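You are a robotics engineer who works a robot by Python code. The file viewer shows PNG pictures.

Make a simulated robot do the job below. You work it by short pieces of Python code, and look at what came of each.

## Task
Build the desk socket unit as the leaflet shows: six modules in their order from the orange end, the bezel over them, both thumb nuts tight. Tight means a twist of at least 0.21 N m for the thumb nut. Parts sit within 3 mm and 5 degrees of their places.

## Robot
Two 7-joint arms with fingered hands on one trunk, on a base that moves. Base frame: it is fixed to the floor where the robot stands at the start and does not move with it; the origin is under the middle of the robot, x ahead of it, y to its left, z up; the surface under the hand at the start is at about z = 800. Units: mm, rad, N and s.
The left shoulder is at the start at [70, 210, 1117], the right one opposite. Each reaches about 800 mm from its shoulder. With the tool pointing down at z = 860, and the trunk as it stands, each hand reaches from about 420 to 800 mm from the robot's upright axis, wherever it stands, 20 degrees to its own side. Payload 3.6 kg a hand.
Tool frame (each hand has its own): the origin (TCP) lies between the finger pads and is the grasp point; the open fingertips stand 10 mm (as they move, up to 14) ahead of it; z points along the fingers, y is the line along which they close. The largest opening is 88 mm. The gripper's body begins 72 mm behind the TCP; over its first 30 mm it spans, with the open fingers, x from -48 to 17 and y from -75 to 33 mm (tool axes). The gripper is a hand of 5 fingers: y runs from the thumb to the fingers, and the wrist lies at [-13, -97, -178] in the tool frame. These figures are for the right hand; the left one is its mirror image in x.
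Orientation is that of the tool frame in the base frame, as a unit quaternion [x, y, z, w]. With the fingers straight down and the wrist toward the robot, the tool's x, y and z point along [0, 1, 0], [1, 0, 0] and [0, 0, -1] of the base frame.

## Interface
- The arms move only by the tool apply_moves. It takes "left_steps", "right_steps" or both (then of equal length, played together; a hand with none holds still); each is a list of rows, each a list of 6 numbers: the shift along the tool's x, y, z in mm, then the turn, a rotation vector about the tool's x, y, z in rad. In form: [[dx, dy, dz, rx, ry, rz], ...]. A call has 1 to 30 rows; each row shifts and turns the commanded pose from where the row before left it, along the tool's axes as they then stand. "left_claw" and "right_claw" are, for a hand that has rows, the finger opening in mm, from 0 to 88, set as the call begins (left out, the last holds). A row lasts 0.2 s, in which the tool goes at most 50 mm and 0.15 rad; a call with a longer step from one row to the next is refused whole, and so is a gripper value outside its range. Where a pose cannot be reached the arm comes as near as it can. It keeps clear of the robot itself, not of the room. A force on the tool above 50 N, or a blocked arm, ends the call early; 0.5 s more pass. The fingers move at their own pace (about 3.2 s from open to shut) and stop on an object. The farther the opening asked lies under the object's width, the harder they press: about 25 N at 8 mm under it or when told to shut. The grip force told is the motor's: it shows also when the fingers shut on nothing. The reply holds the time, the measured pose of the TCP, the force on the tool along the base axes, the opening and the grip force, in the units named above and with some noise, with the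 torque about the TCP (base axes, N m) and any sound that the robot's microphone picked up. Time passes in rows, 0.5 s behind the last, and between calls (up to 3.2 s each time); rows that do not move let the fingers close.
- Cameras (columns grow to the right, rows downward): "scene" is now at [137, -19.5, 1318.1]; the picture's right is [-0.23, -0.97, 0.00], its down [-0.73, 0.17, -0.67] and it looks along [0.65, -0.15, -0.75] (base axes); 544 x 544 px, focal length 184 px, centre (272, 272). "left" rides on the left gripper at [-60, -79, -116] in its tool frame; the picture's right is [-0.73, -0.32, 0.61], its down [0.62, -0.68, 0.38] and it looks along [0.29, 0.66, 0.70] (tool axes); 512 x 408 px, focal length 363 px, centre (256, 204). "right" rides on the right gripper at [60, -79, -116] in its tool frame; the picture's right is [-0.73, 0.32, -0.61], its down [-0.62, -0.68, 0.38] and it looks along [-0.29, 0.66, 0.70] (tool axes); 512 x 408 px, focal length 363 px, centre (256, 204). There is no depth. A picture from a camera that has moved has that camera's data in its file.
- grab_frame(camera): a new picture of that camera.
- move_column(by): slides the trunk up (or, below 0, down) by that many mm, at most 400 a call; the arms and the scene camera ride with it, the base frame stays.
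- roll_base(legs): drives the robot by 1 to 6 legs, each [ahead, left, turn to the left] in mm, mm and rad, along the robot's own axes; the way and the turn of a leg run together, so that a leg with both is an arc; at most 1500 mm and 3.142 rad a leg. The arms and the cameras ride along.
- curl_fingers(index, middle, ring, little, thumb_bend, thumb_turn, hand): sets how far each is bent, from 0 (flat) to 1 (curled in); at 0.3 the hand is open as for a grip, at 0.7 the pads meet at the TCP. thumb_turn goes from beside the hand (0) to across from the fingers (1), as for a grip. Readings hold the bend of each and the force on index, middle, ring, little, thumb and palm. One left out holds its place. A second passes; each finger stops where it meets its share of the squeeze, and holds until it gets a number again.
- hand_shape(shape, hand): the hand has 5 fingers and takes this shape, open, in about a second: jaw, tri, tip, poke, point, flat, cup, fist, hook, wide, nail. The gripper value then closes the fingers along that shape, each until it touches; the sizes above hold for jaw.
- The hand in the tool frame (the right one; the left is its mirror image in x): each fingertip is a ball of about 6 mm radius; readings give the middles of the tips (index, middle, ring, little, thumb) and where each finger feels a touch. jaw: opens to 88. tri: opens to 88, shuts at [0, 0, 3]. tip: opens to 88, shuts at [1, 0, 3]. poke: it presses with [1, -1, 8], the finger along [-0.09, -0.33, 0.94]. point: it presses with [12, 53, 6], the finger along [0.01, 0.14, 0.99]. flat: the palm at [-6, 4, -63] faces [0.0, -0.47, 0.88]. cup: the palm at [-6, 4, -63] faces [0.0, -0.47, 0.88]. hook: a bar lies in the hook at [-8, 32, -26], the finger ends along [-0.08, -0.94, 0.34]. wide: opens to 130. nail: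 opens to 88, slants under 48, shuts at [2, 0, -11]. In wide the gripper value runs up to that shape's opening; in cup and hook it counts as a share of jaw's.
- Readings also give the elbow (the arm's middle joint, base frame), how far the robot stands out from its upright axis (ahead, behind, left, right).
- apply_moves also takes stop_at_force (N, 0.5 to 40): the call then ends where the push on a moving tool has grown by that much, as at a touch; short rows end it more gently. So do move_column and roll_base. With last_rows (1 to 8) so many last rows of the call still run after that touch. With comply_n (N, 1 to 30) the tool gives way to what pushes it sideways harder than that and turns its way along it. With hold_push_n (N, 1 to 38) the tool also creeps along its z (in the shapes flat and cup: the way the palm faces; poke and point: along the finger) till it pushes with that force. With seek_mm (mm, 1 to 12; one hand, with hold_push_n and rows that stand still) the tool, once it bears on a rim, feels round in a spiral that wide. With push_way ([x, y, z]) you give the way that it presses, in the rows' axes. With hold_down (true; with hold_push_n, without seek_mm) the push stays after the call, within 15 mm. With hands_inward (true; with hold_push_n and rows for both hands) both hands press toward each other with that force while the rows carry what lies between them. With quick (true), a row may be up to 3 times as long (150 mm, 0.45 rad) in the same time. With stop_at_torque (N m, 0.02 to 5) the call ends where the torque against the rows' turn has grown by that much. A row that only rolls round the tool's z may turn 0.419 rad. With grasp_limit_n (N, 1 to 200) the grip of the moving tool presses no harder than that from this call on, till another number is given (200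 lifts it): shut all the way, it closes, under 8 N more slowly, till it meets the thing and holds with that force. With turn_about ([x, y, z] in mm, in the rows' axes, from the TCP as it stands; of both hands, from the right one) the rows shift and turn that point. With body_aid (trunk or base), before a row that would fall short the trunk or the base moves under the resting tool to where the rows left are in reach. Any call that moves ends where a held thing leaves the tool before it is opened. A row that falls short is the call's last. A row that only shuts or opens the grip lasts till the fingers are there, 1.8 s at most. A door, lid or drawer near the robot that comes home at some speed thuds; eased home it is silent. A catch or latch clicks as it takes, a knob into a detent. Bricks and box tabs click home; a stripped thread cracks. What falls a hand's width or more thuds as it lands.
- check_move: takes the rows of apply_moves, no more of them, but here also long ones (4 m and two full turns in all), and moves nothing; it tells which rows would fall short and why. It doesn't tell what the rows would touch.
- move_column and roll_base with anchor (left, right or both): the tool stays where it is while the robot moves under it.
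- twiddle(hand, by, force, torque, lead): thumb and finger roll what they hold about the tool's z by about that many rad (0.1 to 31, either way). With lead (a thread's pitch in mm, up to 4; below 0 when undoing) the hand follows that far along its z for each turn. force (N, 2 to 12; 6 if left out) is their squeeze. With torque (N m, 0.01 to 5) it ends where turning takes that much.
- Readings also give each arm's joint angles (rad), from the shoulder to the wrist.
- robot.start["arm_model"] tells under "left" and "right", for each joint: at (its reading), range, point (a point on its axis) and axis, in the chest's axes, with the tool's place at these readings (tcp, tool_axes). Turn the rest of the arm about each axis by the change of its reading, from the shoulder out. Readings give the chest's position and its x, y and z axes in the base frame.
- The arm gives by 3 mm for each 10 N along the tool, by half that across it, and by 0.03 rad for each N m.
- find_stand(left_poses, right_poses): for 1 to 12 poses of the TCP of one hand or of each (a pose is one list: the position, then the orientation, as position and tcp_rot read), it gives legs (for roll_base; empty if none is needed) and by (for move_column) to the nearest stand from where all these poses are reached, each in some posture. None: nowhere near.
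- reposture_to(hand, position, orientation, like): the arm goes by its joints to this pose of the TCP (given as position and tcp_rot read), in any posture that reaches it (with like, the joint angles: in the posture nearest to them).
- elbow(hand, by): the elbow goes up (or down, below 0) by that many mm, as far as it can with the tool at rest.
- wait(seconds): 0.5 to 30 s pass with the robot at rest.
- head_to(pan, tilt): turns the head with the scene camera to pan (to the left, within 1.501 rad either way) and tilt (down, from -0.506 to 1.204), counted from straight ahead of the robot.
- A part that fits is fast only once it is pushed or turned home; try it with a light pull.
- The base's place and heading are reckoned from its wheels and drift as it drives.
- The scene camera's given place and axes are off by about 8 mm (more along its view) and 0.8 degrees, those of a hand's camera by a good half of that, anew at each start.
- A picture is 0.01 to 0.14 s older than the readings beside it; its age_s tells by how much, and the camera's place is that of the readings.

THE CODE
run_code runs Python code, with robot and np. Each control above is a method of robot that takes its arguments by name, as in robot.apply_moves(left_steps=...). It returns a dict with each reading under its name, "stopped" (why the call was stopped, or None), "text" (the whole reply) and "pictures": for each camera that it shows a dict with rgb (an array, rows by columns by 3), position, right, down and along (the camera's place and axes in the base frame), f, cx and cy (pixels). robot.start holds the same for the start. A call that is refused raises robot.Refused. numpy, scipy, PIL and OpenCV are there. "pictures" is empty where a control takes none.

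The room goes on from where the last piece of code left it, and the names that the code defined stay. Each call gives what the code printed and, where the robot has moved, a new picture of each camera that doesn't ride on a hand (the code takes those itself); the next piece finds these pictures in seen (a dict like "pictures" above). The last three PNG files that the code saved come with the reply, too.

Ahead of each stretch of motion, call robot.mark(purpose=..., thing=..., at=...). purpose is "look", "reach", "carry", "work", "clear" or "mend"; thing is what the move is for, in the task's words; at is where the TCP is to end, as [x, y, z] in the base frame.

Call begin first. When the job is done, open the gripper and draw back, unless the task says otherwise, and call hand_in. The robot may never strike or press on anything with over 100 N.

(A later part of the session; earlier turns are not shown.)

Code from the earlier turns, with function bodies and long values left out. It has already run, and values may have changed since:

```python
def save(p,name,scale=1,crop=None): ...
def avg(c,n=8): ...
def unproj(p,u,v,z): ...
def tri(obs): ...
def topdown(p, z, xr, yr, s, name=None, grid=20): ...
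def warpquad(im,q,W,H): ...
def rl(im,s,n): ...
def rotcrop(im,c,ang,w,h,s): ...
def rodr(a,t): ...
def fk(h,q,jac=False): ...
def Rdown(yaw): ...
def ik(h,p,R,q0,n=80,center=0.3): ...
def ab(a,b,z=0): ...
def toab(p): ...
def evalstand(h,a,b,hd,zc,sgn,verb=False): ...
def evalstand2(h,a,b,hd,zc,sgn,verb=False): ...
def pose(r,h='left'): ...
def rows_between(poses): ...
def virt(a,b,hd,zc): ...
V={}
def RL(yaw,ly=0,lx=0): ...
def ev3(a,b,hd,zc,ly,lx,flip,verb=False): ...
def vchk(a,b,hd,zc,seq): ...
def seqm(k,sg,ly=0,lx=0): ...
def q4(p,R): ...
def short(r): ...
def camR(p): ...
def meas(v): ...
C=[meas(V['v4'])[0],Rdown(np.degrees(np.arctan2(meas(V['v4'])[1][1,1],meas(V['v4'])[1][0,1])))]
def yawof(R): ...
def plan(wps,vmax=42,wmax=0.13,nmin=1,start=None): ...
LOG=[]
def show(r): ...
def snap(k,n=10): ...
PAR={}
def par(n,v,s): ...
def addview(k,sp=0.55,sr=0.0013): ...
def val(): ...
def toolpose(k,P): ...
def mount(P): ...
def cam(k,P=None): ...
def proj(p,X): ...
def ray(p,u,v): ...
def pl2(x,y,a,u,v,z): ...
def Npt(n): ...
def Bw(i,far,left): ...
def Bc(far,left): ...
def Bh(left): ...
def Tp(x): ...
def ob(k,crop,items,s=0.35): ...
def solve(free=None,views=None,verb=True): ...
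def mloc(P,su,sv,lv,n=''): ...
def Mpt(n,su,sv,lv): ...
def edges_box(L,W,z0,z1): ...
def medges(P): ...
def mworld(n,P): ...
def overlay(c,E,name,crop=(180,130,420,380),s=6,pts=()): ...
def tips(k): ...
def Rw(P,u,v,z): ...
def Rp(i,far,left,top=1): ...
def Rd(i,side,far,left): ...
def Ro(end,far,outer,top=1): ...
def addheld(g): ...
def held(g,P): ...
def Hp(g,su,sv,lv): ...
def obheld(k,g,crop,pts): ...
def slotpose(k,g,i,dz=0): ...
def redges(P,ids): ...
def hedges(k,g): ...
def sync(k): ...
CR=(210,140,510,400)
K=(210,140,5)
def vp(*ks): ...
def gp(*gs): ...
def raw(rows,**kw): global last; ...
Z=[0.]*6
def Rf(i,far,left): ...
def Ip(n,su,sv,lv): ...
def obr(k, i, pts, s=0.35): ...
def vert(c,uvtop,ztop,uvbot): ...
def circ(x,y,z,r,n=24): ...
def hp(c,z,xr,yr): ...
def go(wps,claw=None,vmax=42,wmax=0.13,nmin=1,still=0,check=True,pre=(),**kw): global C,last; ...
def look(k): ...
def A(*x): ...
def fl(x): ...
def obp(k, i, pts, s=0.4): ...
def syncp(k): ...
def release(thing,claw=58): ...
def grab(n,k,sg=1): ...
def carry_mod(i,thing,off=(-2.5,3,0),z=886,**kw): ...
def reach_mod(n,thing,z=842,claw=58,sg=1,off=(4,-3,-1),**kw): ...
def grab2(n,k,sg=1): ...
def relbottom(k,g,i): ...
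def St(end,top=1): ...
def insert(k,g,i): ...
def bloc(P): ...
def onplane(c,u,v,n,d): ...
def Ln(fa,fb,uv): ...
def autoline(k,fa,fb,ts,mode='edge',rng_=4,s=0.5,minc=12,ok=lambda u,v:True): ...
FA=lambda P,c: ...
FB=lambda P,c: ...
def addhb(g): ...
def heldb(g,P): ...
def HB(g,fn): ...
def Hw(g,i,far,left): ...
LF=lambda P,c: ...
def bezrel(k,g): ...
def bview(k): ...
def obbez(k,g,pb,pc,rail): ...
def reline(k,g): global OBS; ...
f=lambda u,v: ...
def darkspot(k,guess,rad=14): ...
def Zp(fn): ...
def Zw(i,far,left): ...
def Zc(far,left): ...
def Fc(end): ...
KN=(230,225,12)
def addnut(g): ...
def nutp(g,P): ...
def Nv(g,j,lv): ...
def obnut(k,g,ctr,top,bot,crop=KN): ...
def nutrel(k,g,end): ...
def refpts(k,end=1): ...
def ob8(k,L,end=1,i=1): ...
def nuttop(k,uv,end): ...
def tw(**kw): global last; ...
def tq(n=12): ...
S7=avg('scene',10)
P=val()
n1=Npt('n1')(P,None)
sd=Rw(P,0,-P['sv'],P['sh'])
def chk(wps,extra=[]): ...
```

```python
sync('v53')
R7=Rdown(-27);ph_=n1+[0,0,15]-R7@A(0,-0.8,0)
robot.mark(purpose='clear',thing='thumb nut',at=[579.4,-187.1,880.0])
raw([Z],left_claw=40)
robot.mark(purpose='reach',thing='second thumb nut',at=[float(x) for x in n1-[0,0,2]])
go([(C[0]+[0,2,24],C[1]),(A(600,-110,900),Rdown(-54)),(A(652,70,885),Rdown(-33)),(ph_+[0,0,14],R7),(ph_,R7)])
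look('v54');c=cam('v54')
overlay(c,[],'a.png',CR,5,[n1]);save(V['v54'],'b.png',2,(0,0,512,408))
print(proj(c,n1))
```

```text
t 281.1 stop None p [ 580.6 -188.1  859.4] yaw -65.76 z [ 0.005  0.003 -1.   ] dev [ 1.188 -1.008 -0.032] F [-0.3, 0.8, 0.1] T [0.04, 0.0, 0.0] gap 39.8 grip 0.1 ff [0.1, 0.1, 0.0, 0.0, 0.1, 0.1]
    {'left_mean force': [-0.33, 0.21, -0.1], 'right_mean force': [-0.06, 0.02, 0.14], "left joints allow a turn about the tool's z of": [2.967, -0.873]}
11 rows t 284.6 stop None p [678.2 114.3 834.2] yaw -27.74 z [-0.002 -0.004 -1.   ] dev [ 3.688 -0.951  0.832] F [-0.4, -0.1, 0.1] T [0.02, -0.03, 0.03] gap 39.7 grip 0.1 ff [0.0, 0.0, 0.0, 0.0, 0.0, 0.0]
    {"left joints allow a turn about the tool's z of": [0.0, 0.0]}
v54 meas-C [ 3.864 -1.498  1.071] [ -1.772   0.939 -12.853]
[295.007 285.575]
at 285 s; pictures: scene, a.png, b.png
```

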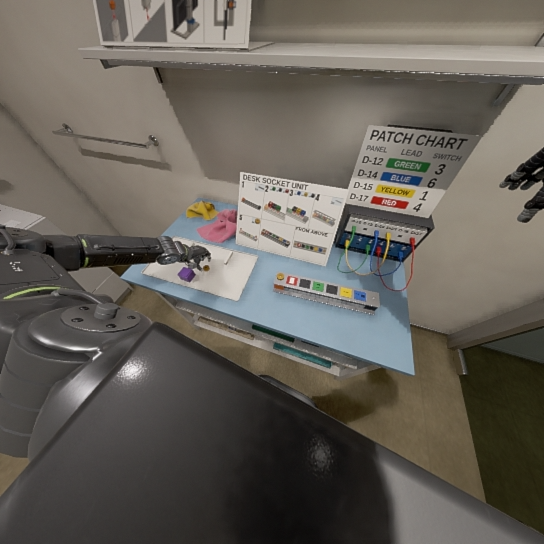

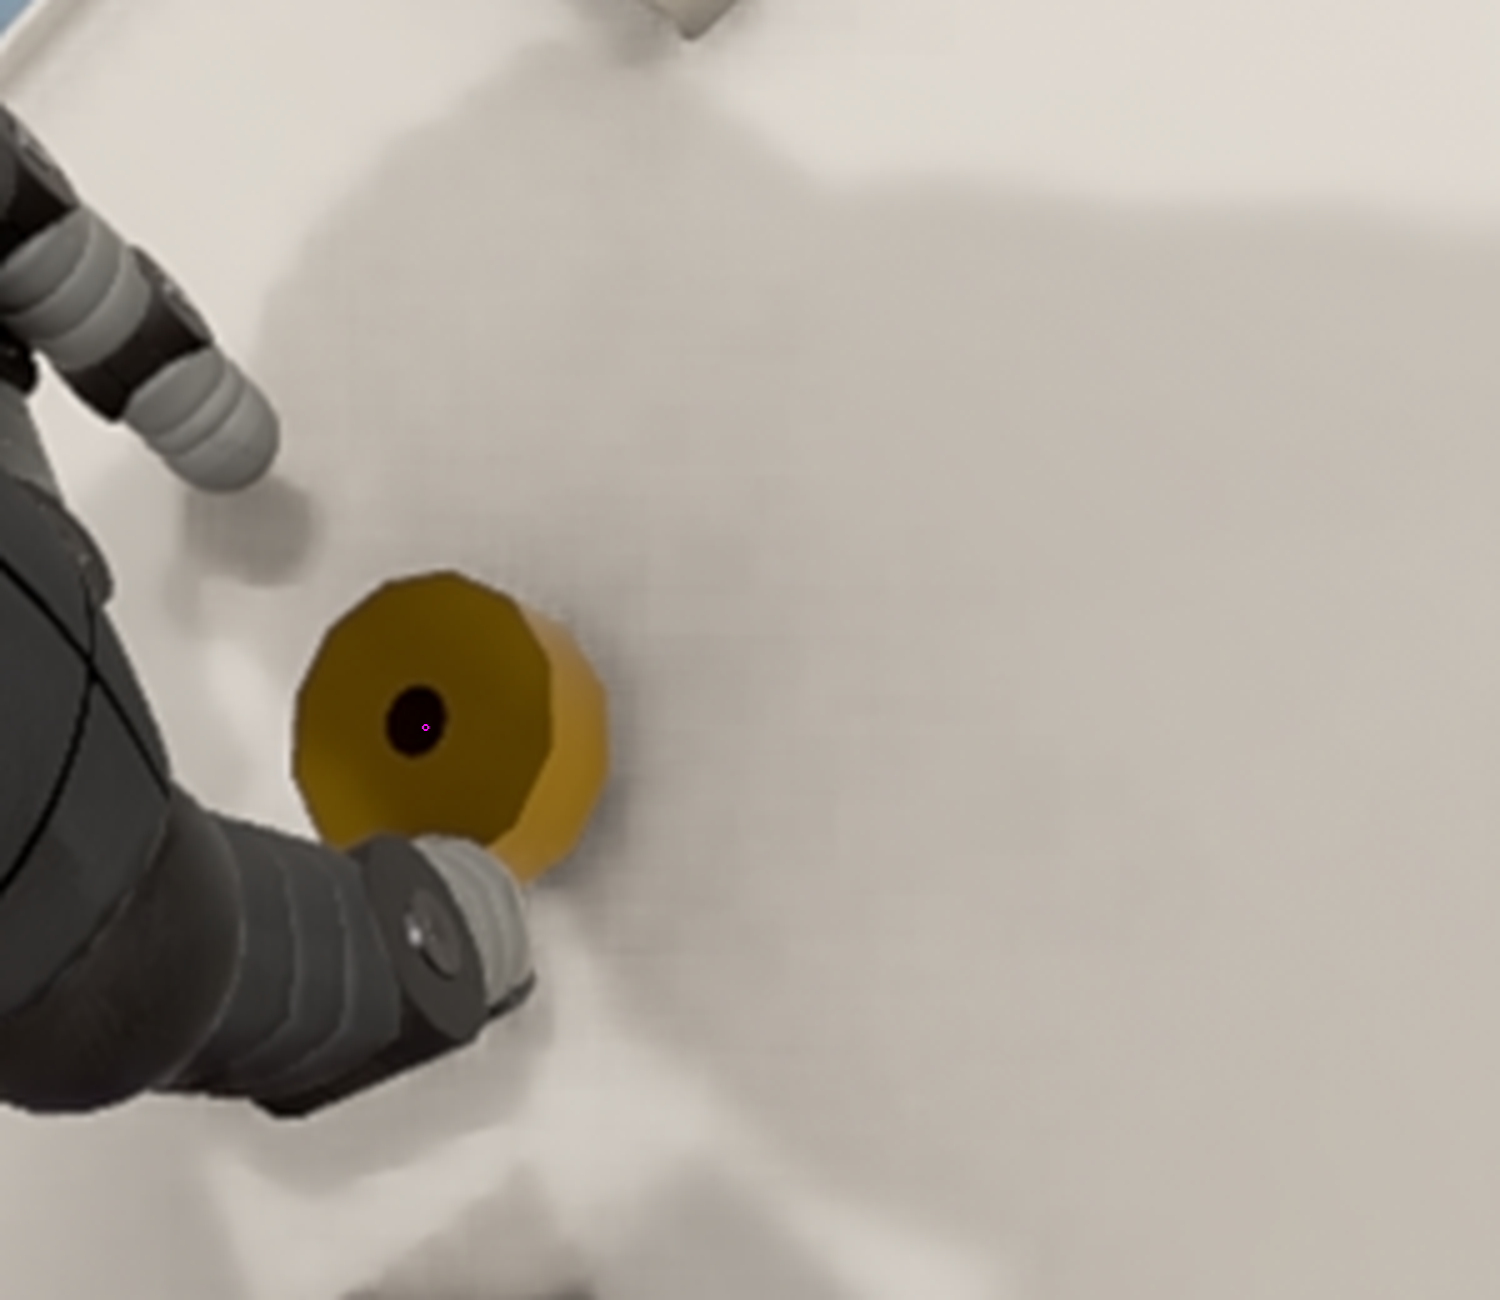

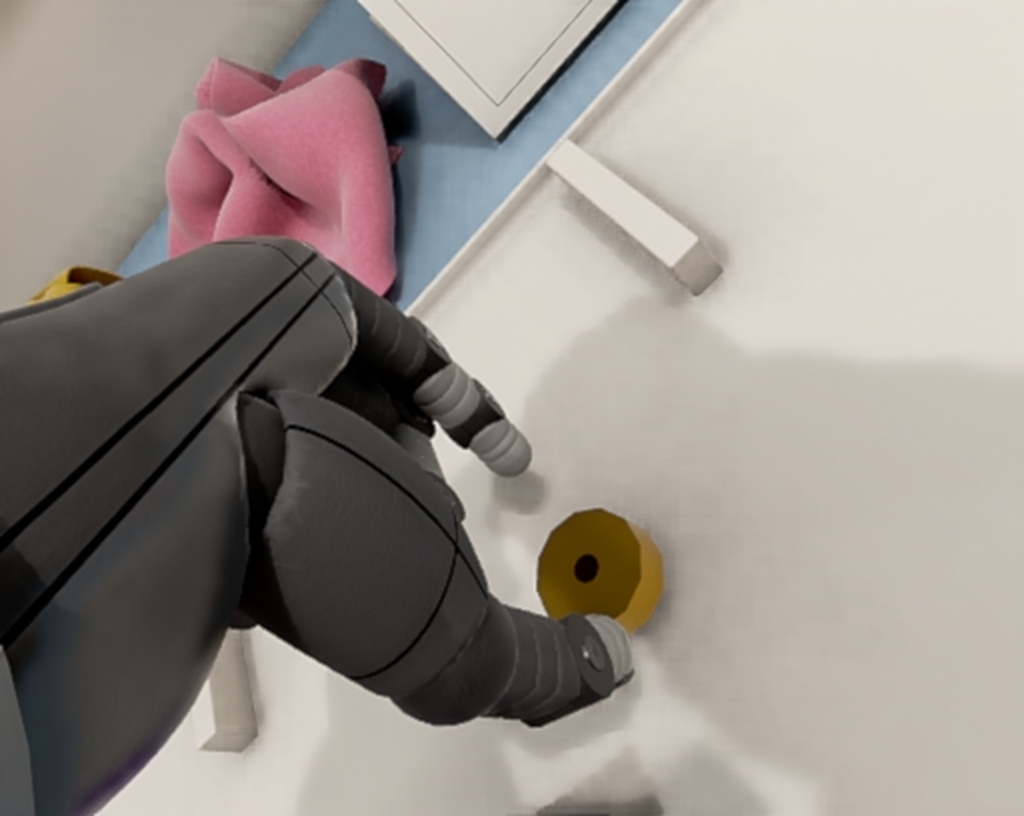

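```python
c=cam('v54');uv=darkspot('v54',A(293.2,284.2),12);nn=unproj(c,*uv,818.37);print(uv,nn)
an=[]
for u_,v_ in[(450,571),(515,598),(551,662),(552,745),(515,825),(293,775),(297,697),(330,629),(386,582)]:
    X=unproj(c,210+u_/5,140+v_/5,818.37)-nn;an.append(np.arctan2(X[1],X[0]));print(round(np.degrees(an[-1])%30,1),np.hypot(*X[:2]).round(2),end='; ')
ph=np.degrees(np.angle(np.mean(np.exp(12j*np.array(an))))/12);yf=(ph+15+45)%30-45;print('flat yaw',yf)
assert abs(yf+27)<6 and np.linalg.norm(nn-n1)<3
sync('v54');R7=Rdown(yf);pg=nn-[0,0,2.0]-R7@A(-0.2,-0.9,0)
robot.mark(purpose='reach',thing='second thumb nut',at=[float(x) for x in pg])
go([(pg+[0,0,10],R7),(pg,R7)],vmax=9)
look('v55');c=cam('v55');uv=darkspot('v55',proj(c,nn));print('nut in tool',c['tR'].T@(unproj(c,*uv,818.37)-c['tp']))
raw([Z],left_claw=18)
look('v56');overlay(cam('v56'),[],'a.png',CR,5,[nn])
```

```text
[293.196 284.223] [674.975 115.562 818.37 ]
19.5 13.78; 18.2 14.06; 19.0 13.95; 19.6 13.83; 19.2 13.82; 19.1 13.69; 18.3 13.64; 18.6 13.7; 18.5 13.83; flat yaw -26.114489382554204
5 rows t 286.0 stop None p [676.3 114.2 816.3] yaw -26.24 z [-0.003 -0.002 -1.   ] dev [ 0.429 -1.146 -0.07 ] F [-0.2, -0.5, 0.7] T [0.03, -0.02, -0.02] gap 39.7 grip 0.0 ff [0.0, 0.0, 0.0, 0.0, 0.0, 0.0]
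    {"left joints allow a turn about the tool's z of": [0.0, -1.396]}
v55 meas-C [ 0.358 -0.654 -0.678] [-1.871  2.869 -1.869]
nut in tool [-0.593 -1.855 -2.673]
t 287.4 stop None p [676.4 114.4 816.1] yaw -26.24 z [-0.003 -0.002 -1.   ] dev [ 0.529 -0.946 -0.27 ] F [0.2, -0.1, -0.3] T [-0.02, -0.01, 0.01] gap 21.8 grip 17.5 ff [20.6, 0.1, 0.0, 0.0, 20.7, 0.0]
    {'left_mean force': [-0.11, 0.15, 0.17], 'left_touch': [[-0.7, 13.1, 2.7], None, None, None, [0.1, -13.8, 1.9]], 'right_mean force': [0.21, 0.04, -0.29], "left joints allow a turn about the tool's z of": [0.0, -1.396]}
v56 meas-C [ 0.454 -0.492 -0.929] [-1.716  2.916 -1.796]
at 287 s; pictures: scene, a.png
```

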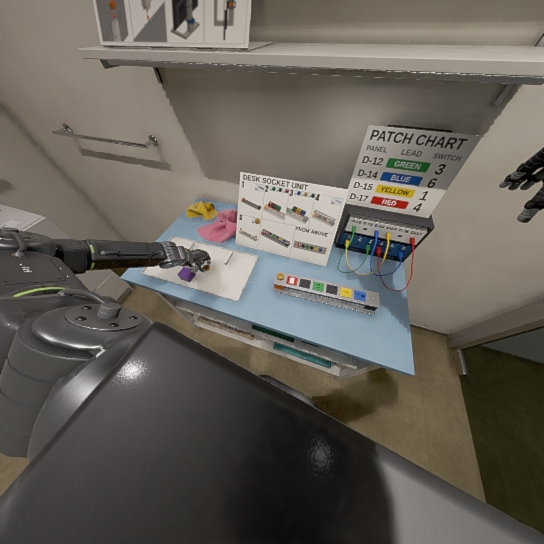

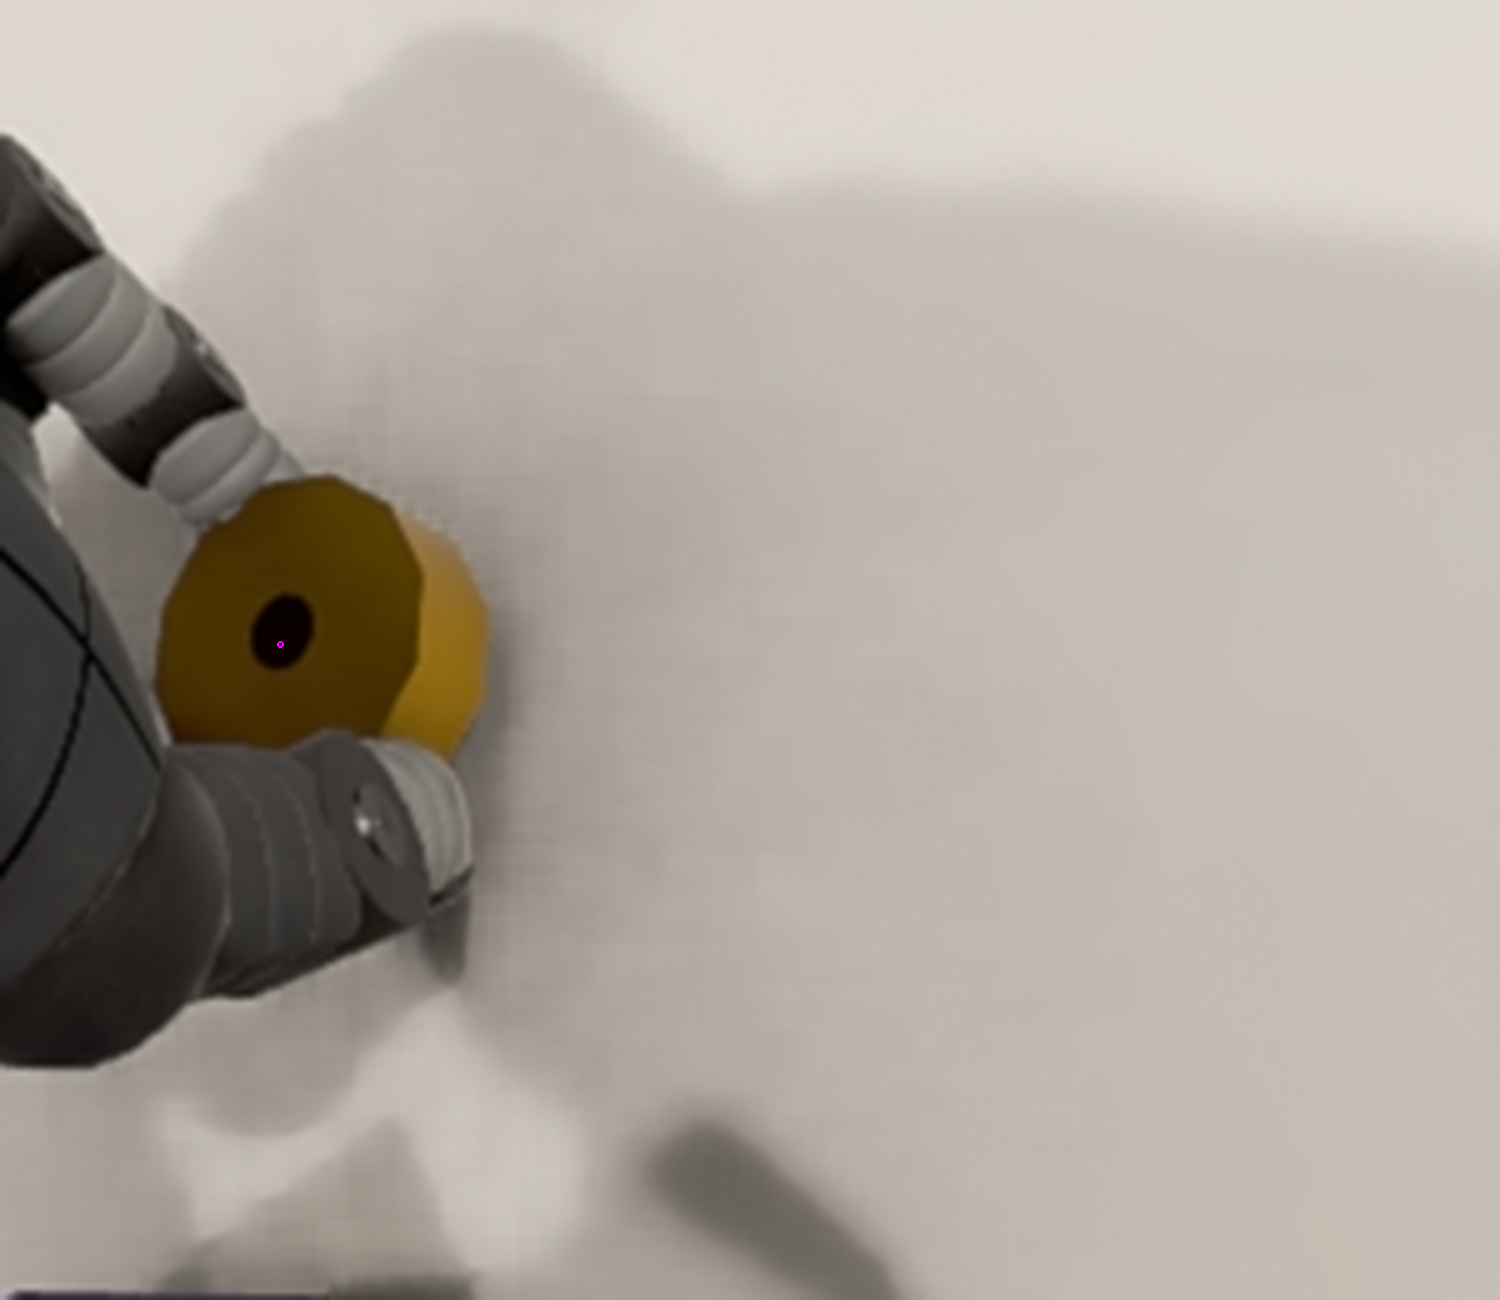

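```python
sync('v56')
def wpd(ys):return [(C[0]+[0,0,35],C[1]),(A(642,30,897),Rdown(-26+(ys+26)*.15)),(A(565,-200,915),Rdown(-26+(ys+26)*.5)),(A(482,-470,912),Rdown(ys+1)),(A(sd[0],sd[1],898),Rdown(ys))]
for ys in(-40,-50,-60,-70):
    rows=rows_between(plan(wpd(ys)))
    print(ys,len(rows),robot.check_move(left_steps=rows+[[0,0,38,0,0,0]]+[[0,0,0,0,0,0.3]]*(29-len(rows)))['text'][:260].split('\nleft fingertips')[0])
```

```text
-40 19 left hand would fall short: row 26, 27, 28, 29, 30 (row 26: the arm is stretched; short by 2.0 mm and 0.209 rad; no clear posture reaches the last pose from here; it does with the base 141.0 mm ahead and -141.0 to the left; with body_aid the robot looks for a 
-50 19 left hand would fall short: row 25, 26, 27, 28, 29, 30 (row 25: the arm is stretched; short by 1.0 mm and 0.087 rad; no clear posture reaches the last pose from here; it does with the base 141.0 mm ahead and -141.0 to the left; with body_aid the robot looks fo
-60 19 left hand would fall short: row 25, 26, 27, 28, 29, 30 (row 25: joint 2 at its end (1 is at the shoulder); short by 1.0 mm and 0.279 rad; no clear posture reaches the last pose from here; it does with the base 141.0 mm ahead and -141.0 to the left; with body_a
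-70 19 left hand would fall short: row 24, 25, 26, 27, 28, 29, 30 (row 24: joint 2 at its end (1 is at the shoulder); short by 1.0 mm and 0.14 rad; no clear posture reaches the last pose from here; it does with the base 141.0 mm ahead and -141.0 to the left; with bod
at 287 s; pictures: scene
```

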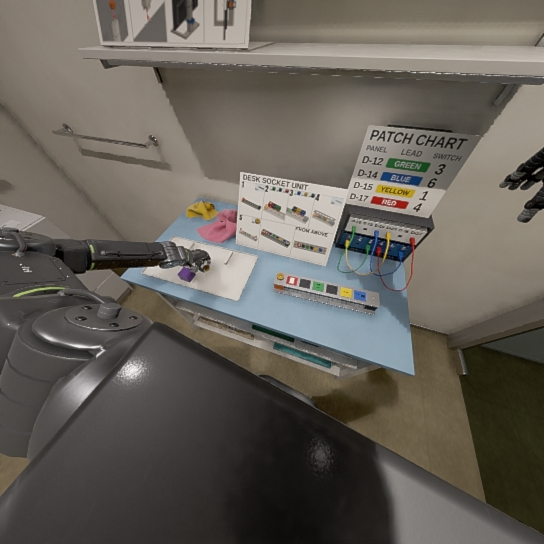

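```python
robot.mark(purpose='carry',thing='second thumb nut',at=[float(sd[0]),float(sd[1]),863.5])
go(wpd(-50))
look('v57');c=cam('v57')
overlay(c,[],'a.png',CR,5,refpts('v57',-1));overlay(c,[],'b.png',(230,225,350,335),12,[]);save(V['v57'],'c.png',2,(0,0,512,408))
print(darkspot('v56',A(266.4,266.4)),darkspot('v57',A(266.4,266.4)))
```

```text
19 rows t 292.4 stop None p [ 472.3 -502.6  895.6] yaw -49.65 z [ 0.007  0.005 -1.   ] dev [ 1.628  0.087 -2.4  ] F [0.0, 0.2, -0.2] T [-0.01, 0.02, -0.02] gap 22.5 grip 13.4 ff [12.2, 0.0, 0.0, 0.0, 12.2, 0.1]
    {'left_touch': [[-0.4, 12.7, 3.0], None, None, None, [-0.2, -13.6, 2.2]], "left joints allow a turn about the tool's z of": [1.396, -0.873]}
v57 meas-C [ 1.256 -0.492 -2.728] [ 3.188 -7.308  4.947]
v57 [[181.0, 1241.0], [350.0, 895.0], [438.0, 1497.0], [629.0, 1090.0], [1159.0, 843.0], [930.0, 704.0], [519.0, 739.0], [582.0, 767.0], [874.0, 1121.0], [1028.0, 783.0]]
[266.461 266.454] [267.842 265.349]
at 292 s; pictures: scene, a.png, b.png, c.png
```

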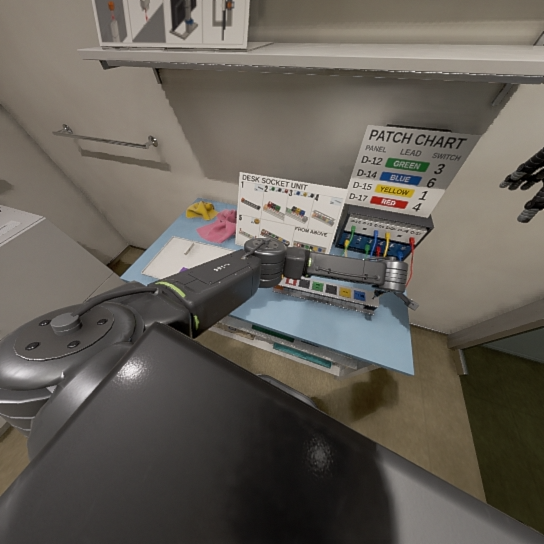

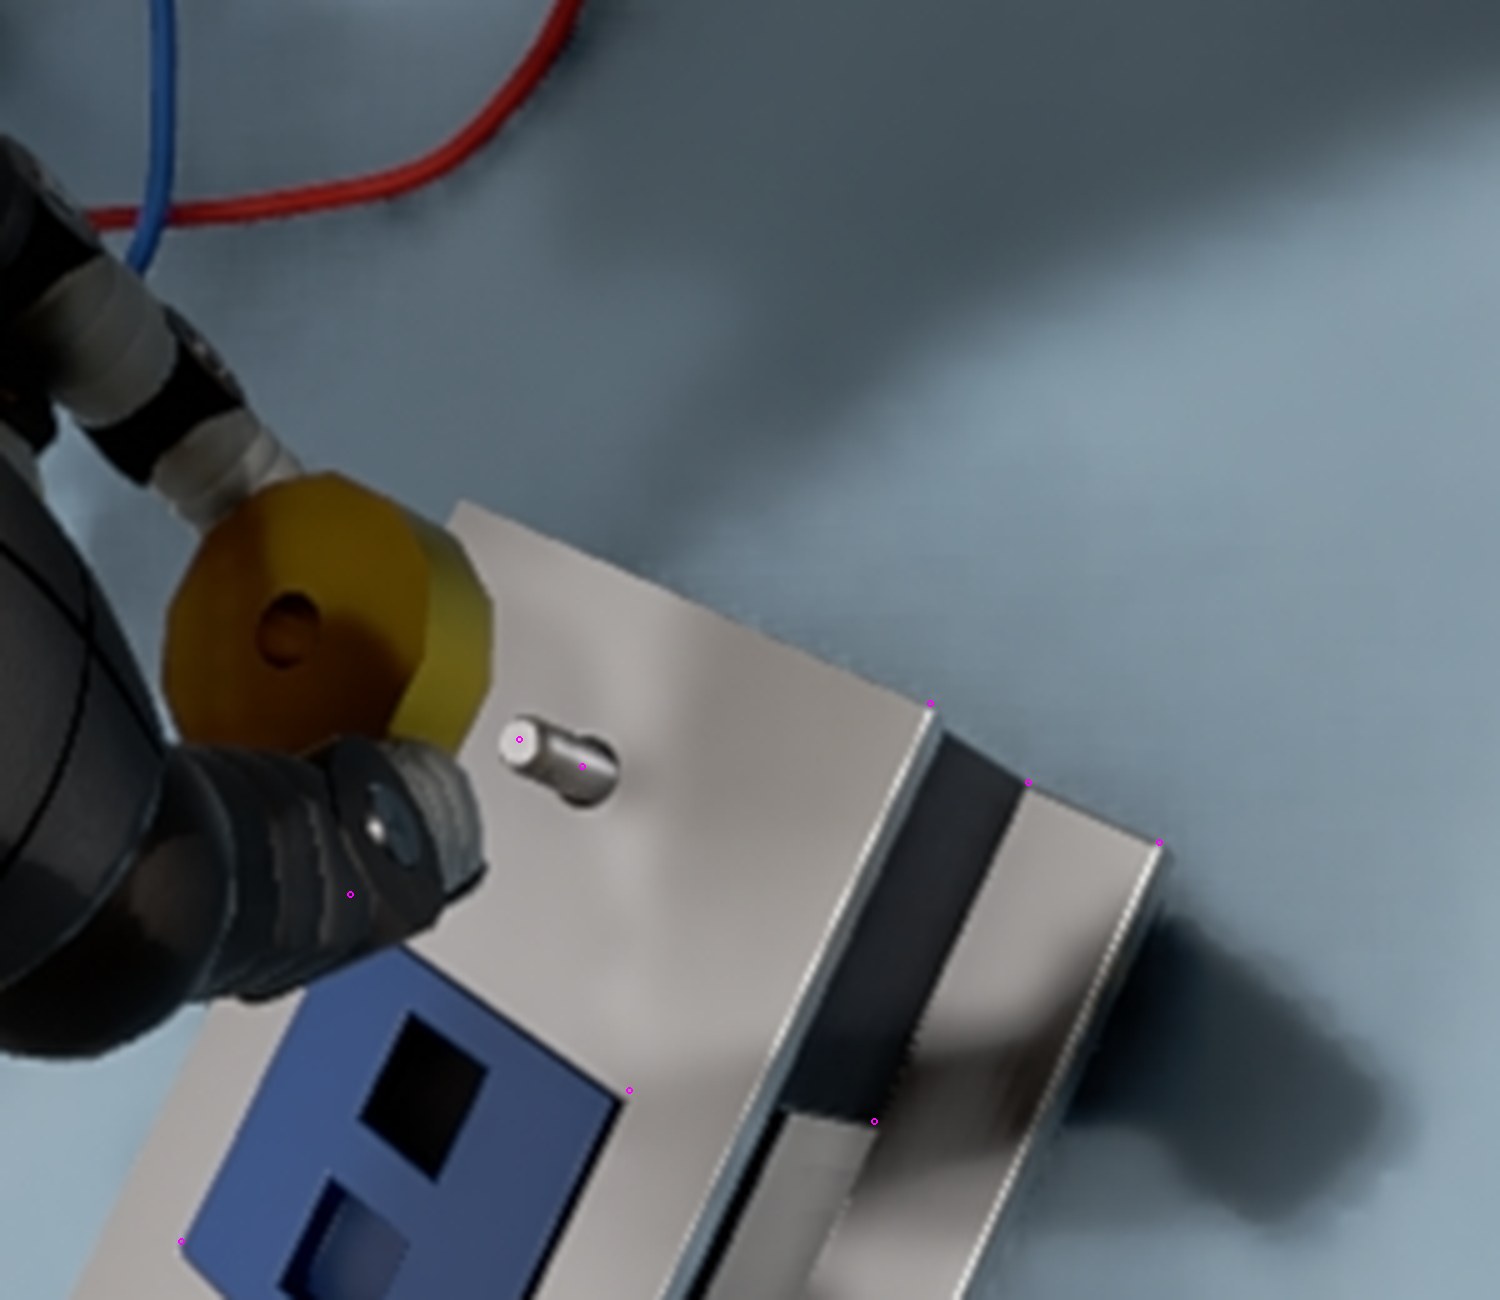

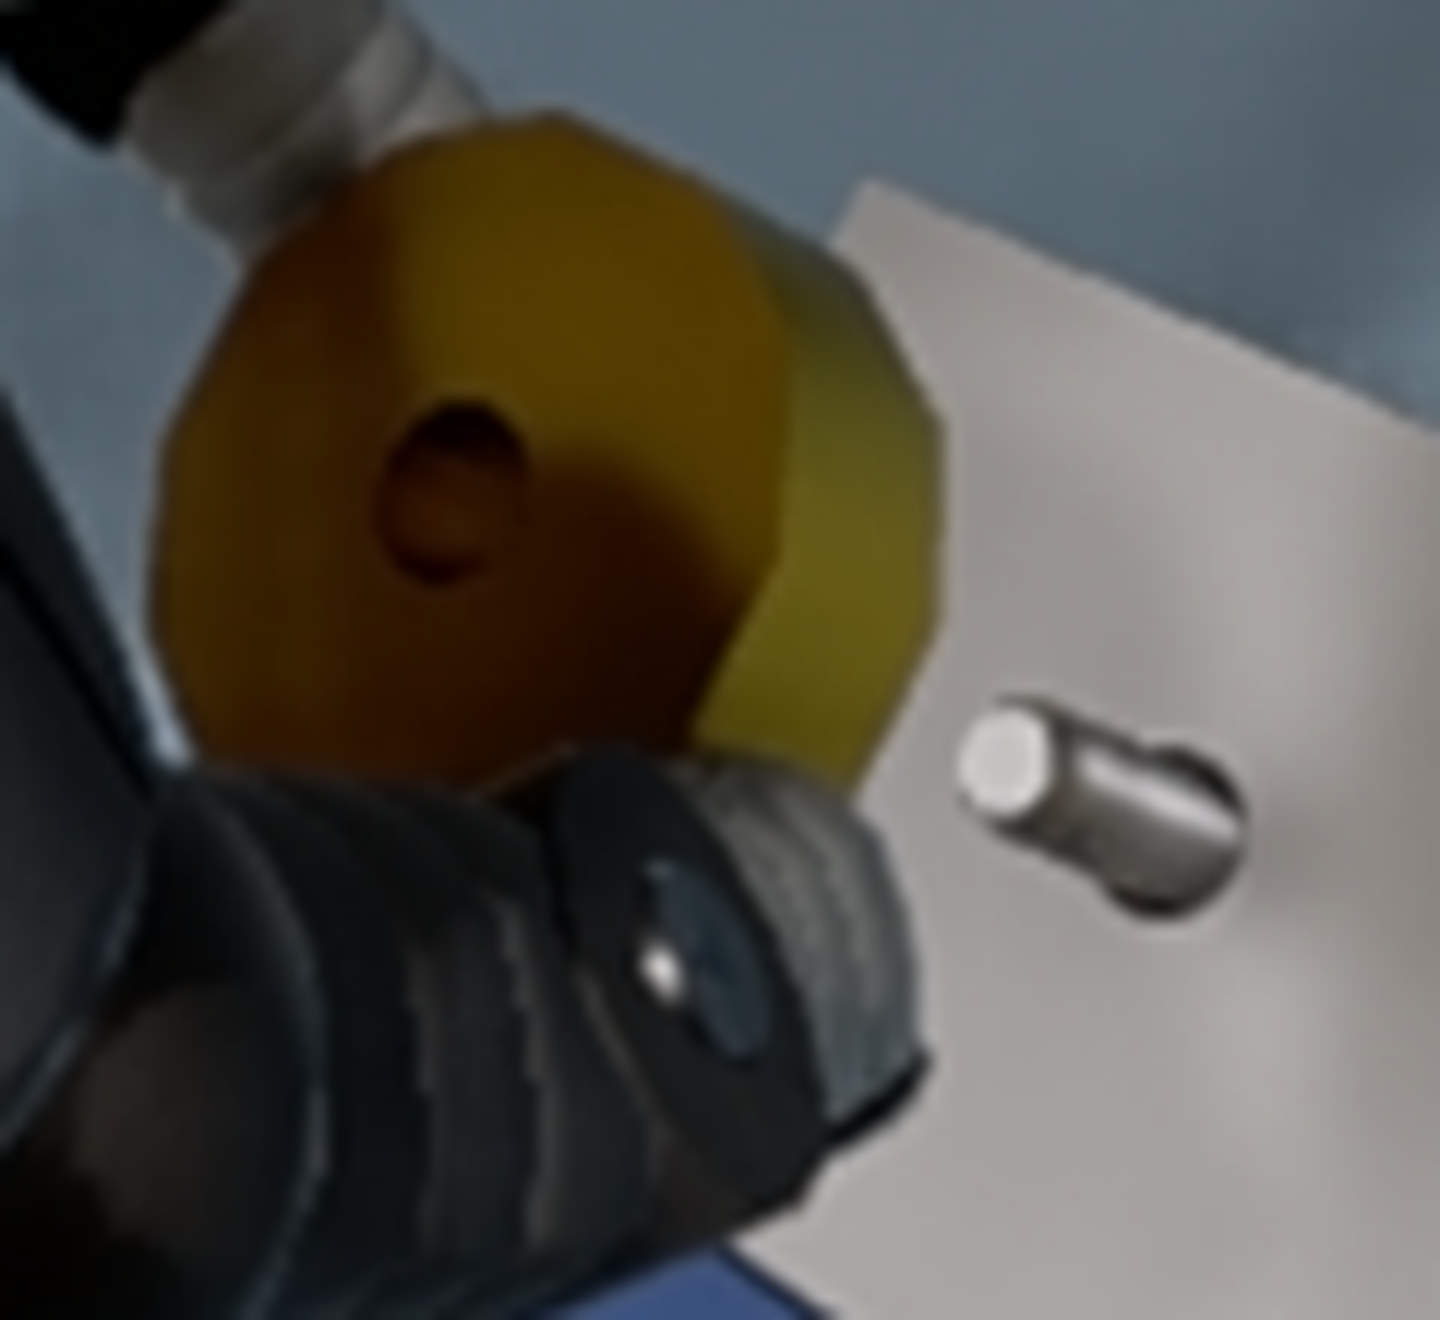

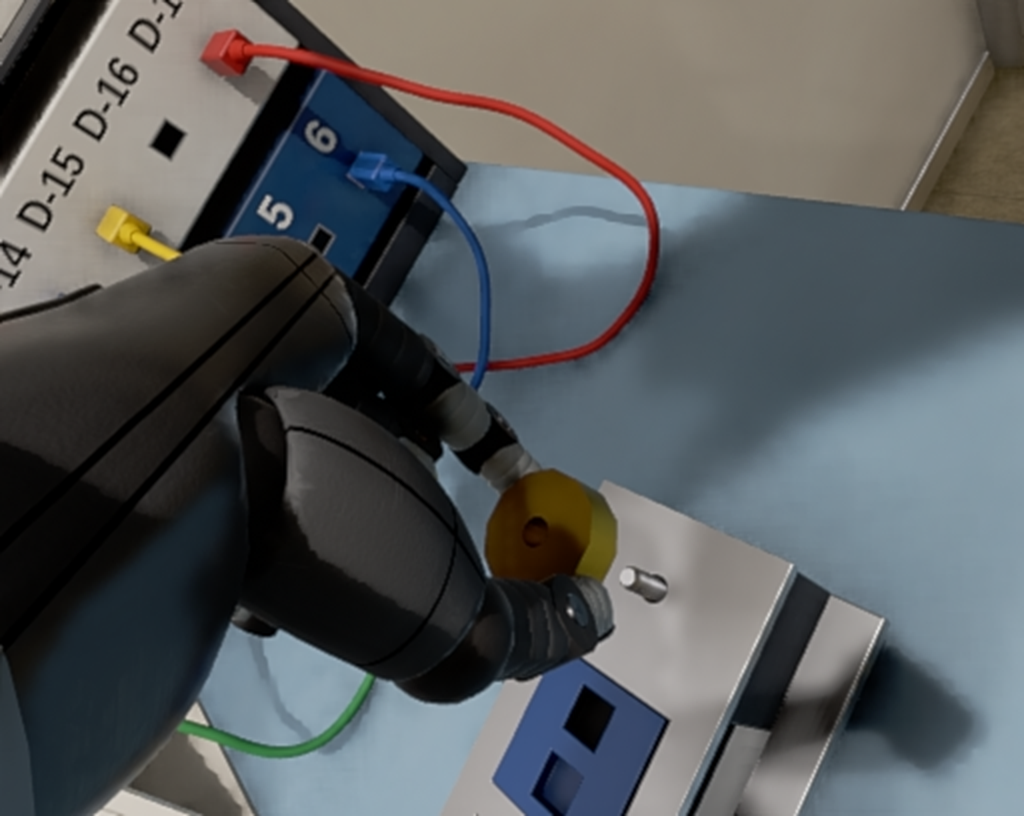

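```python
ob('v57',KN,[(St(-1),1006,762)],0.15)
ob('v57',K,[(Zw(6,1,1),181,1250),(Zw(6,-1,-1),627,1101),(Zc(-1,-1),932,709),(Zc(1,-1),461,498)],0.6)
ob('v57',K,[(Fc(-1),1162,845),(Ro(-1,-1,0,0),874,1127),(Ro(-1,-1,1,0),1028,787)],0.4)
print(autoline('v57',FA,FB,np.linspace(0,1,25)))
obnut('v57','u2',(451,491),[(560,112),(790,345),(780,548),(150,622),(165,440),(250,265),(392,148)],[(858,268),(945,428),(940,622)])
print({k:v for k,v in PAR.items() if k[:2] in('u1','u2')})
PAR['u2t2'][1]=-2.6
solve(vp('v57')+gp('u2'),['v57'],verb=2)
pt,Rt=nutrel('v57','u2',-1);print(pt,Rt,cam('v57')['tp'])
```

```text
3
{'u1t0': [np.float64(-0.29177103710978797), 0.0, 3.0], 'u1q0': [np.float64(0.0038412169463508065), 0.0, 0.15], 'u1t1': [np.float64(-1.0460381260245173), 0.0, 3.0], 'u1q1': [np.float64(0.015490401333929774), 0.0, 0.15], 'u1t2': [np.float64(-1.4708844272514483), -1.8, 0.7], 'u1q2': [np.float64(0.0051265958324985105), 0.0, 0.4], 'u2t0': [np.float64(-0.5978360156348046), 0.0, 3.0], 'u2q0': [0.0, 0.0, 0.15], 'u2t1': [np.float64(-0.10437260876675225), 0.0, 3.0], 'u2q1': [0.0, 0.0, 0.15], 'u2t2': [-1.8, -1.8, 0.7], 'u2q2': [np.float64(-0.004291297980775656), 0.0, 0.4]}
rms 0.66 outl []
v57p0=0.37±0.17 v57p1=-0.45±0.09 v57p2=-0.55±0.28 v57r0=-0.0004±0.0012 v57r1=-0.0002±0.0012 v57r2=-0.0003±0.0012 u2t0=-1.14±0.23 u2t1=-0.82±0.35 u2t2=-2.76±0.51 u2q0=-0.00±0.01 u2q1=0.00±0.01 u2q2=-0.01±0.01
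nut in hand [-1.137 -0.819 -2.759] top-stud [ 0.208 -1.058 37.345] bottom-stud [ 0.348 -0.999 23.346] tilt deg [0.575 0.242]
[ 472.061 -502.581  871.365] [[ 0.763  0.646 -0.003]
 [ 0.646 -0.763 -0.001]
 [-0.003 -0.001 -1.   ]] [ 472.297 -503.627  894.724]
at 292 s; pictures: none, as the robot has not moved
```

```python
sync('v57')
go([(pt+[0,0,3],Rt)],vmax=9)
look('v58');overlay(cam('v58'),[],'a.png',CR,5,refpts('v58',-1))
```

```text
5 rows t 293.7 stop None p [ 473.4 -502.8  875.4] yaw -49.76 z [-0.004  0.001 -1.   ] dev [ 1.339 -0.219  1.035] F [0.9, -0.4, -1.5] T [0.02, 0.0, 0.0] gap 22.5 grip 14.1 ff [12.2, 0.1, 0.1, 0.0, 12.2, 0.0]
    {'left_touch': [[-0.4, 13.1, 2.8], None, None, None, [-1.2, -13.8, 2.1]], "left joints allow a turn about the tool's z of": [1.396, -0.873]}
v58 meas-C [ 1.305 -0.892  0.839] [ 0.895  0.557 -0.318]
v58 [[55.0, 1243.0], [242.0, 868.0], [317.0, 1524.0], [531.0, 1078.0], [1113.0, 811.0], [861.0, 654.0], [416.0, 694.0], [489.0, 727.0], [805.0, 1113.0], [974.0, 748.0]]
at 294 s; pictures: scene, a.png
```

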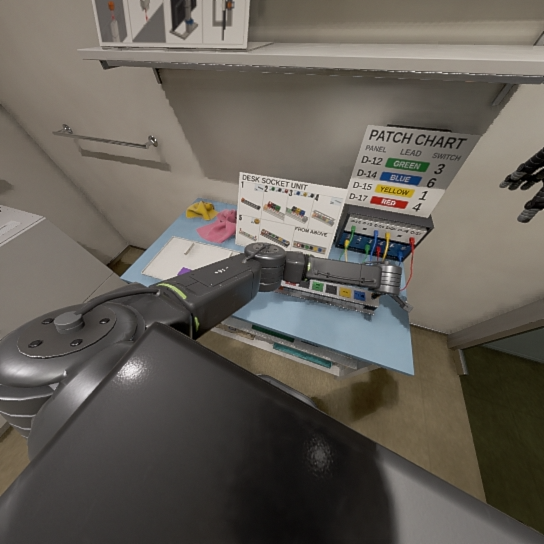

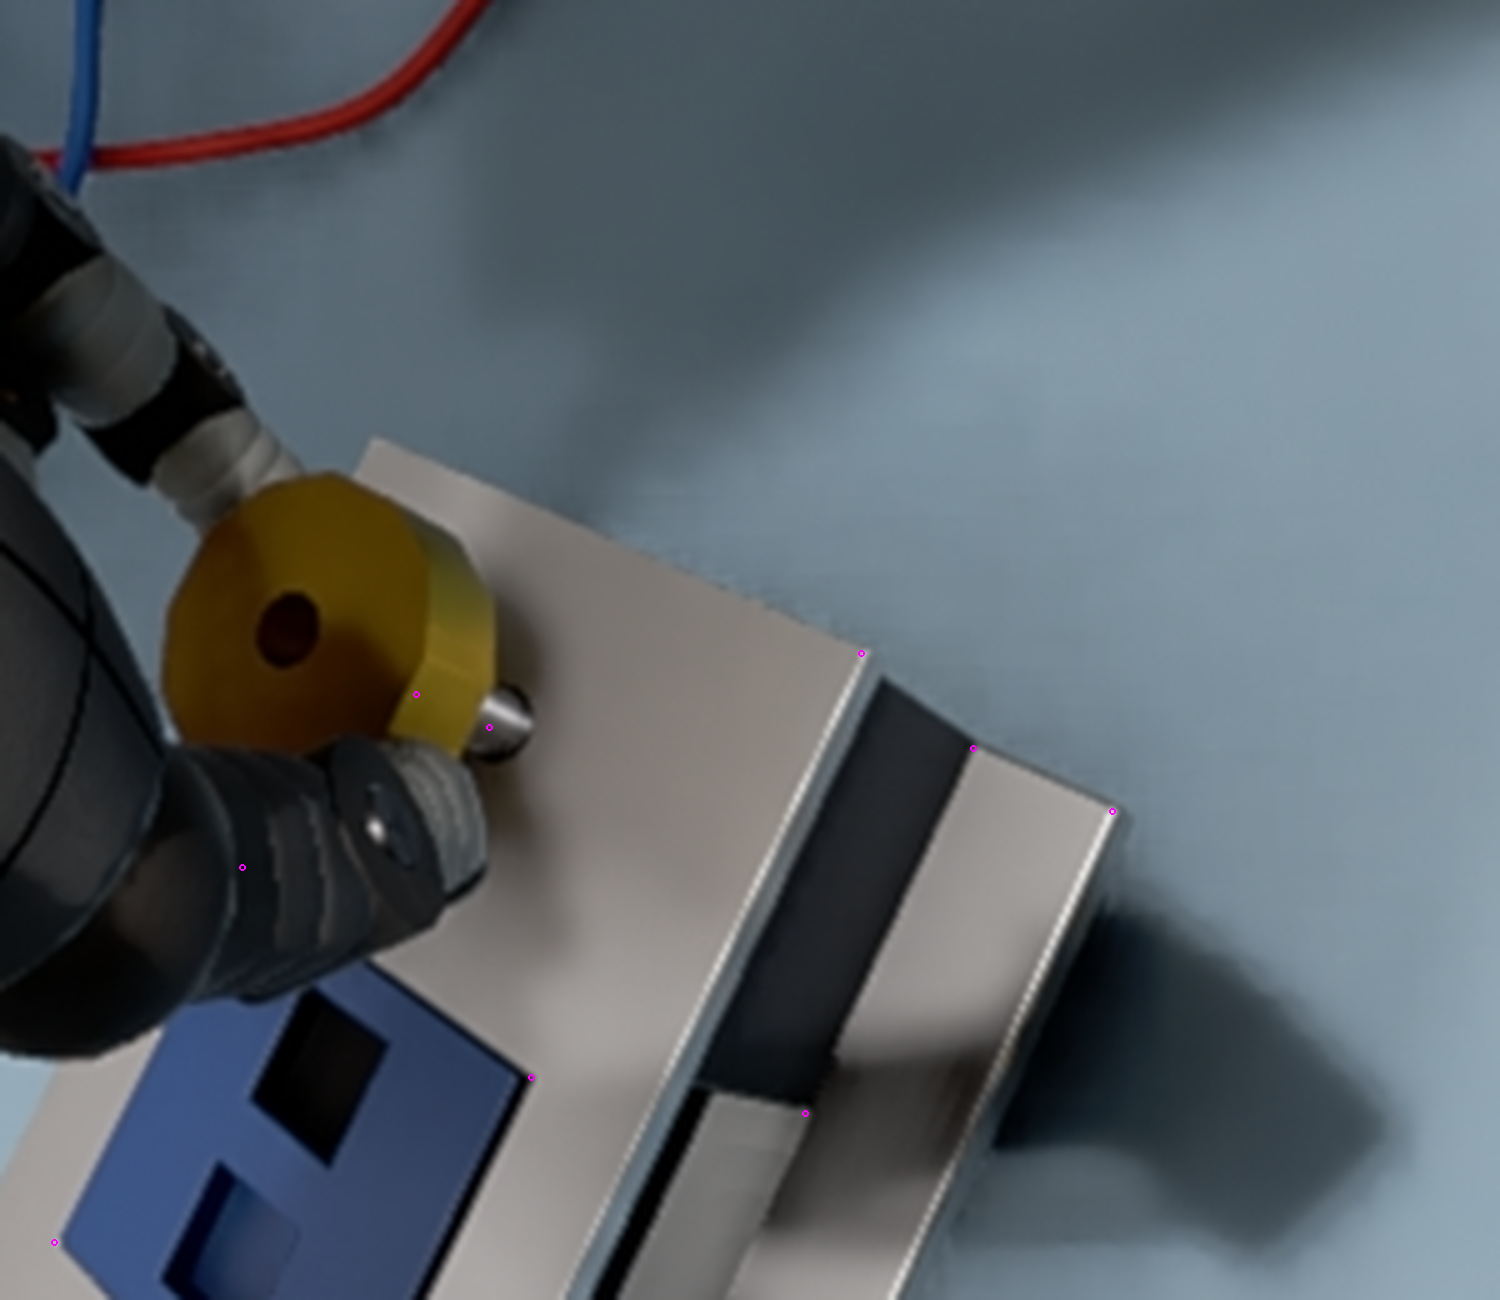

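```python
def obd(k,L):
    F=[Zw(6,1,1),Zw(6,-1,-1),Zc(-1,-1),Zc(1,-1),Fc(-1),Ro(-1,-1,0,0),Ro(-1,-1,1,0)]
    ob(k,K,[(f_,*p) for f_,p in zip(F,L) if p is not None],0.5);autoline(k,FA,FB,np.linspace(0,1,25));solve(vp(k),[k],verb=2)
obd('v58',[(59,1243),(535,1076),(869,650),(374,435),(1118,807),(808,1108),(978,744)])
pt,Rt=nutrel('v58','u2',-1);sync('v58');print(pt-C[0])
assert np.linalg.norm((pt-C[0])[:2])<2.5
go([(pt+[0,0,1.5],Rt),(pt+[0,0,-11],Rt)],vmax=1.5,stop_at_force=2.5)
look('v59');overlay(cam('v59'),[],'a.png',CR,5,refpts('v59',-1));print(cam('v59')['tp'])
```

```text
rms 0.47 outl []
v58p0=0.48±0.15 v58p1=0.32±0.11 v58p2=-0.11±0.29 v58r0=0.0004±0.0012 v58r1=0.0001±0.0012 v58r2=-0.0002±0.0012
nut in hand [-1.137 -0.819 -2.759] top-stud [ 1.787 -0.573 17.728] bottom-stud [ 1.778 -0.555  3.728] tilt deg [-0.04   0.073]
[-1.785  0.569 -3.727]
13 rows t 296.5 stop stopped in row 11 (left hand): the force on the tool changed by as much as was asked; the commanded pose now lies on the row's line, as far along as the tool got p [ 471.6 -502.3  864.4] yaw -49.76 z [-0.004  0.001 -1.   ] dev [-0.461  0.282  4.035] F [0.9, -2.3, -2.2] T [-0.03, 0.0, -0.01] gap 22.6 grip 14.0 ff [13.5, 0.1, 0.0, 0.0, 10.9, 0.1]
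    {'left_touch': [[0.8, 14.4, 3.2], None, None, None, [-1.8, -13.4, 2.6]], "left joints allow a turn about the tool's z of": [1.396, -0.873], 'stopped in row 11 (left hand)': "the force on the tool changed by as much as was asked; the commanded pose now lies on the row's line, as far along as the tool got"}
v59 meas-C [-0.679 -0.25   3.546] [ 0.578 -0.539  0.434]
v59 [[-39.0, 1226.0], [157.0, 837.0], [217.0, 1516.0], [443.0, 1051.0], [1057.0, 777.0], [786.0, 608.0], [327.0, 652.0], [408.0, 689.0], [740.0, 1091.0], [916.0, 714.0]]
[ 471.382 -502.832  863.911]
at 296 s; pictures: scene, a.png
```

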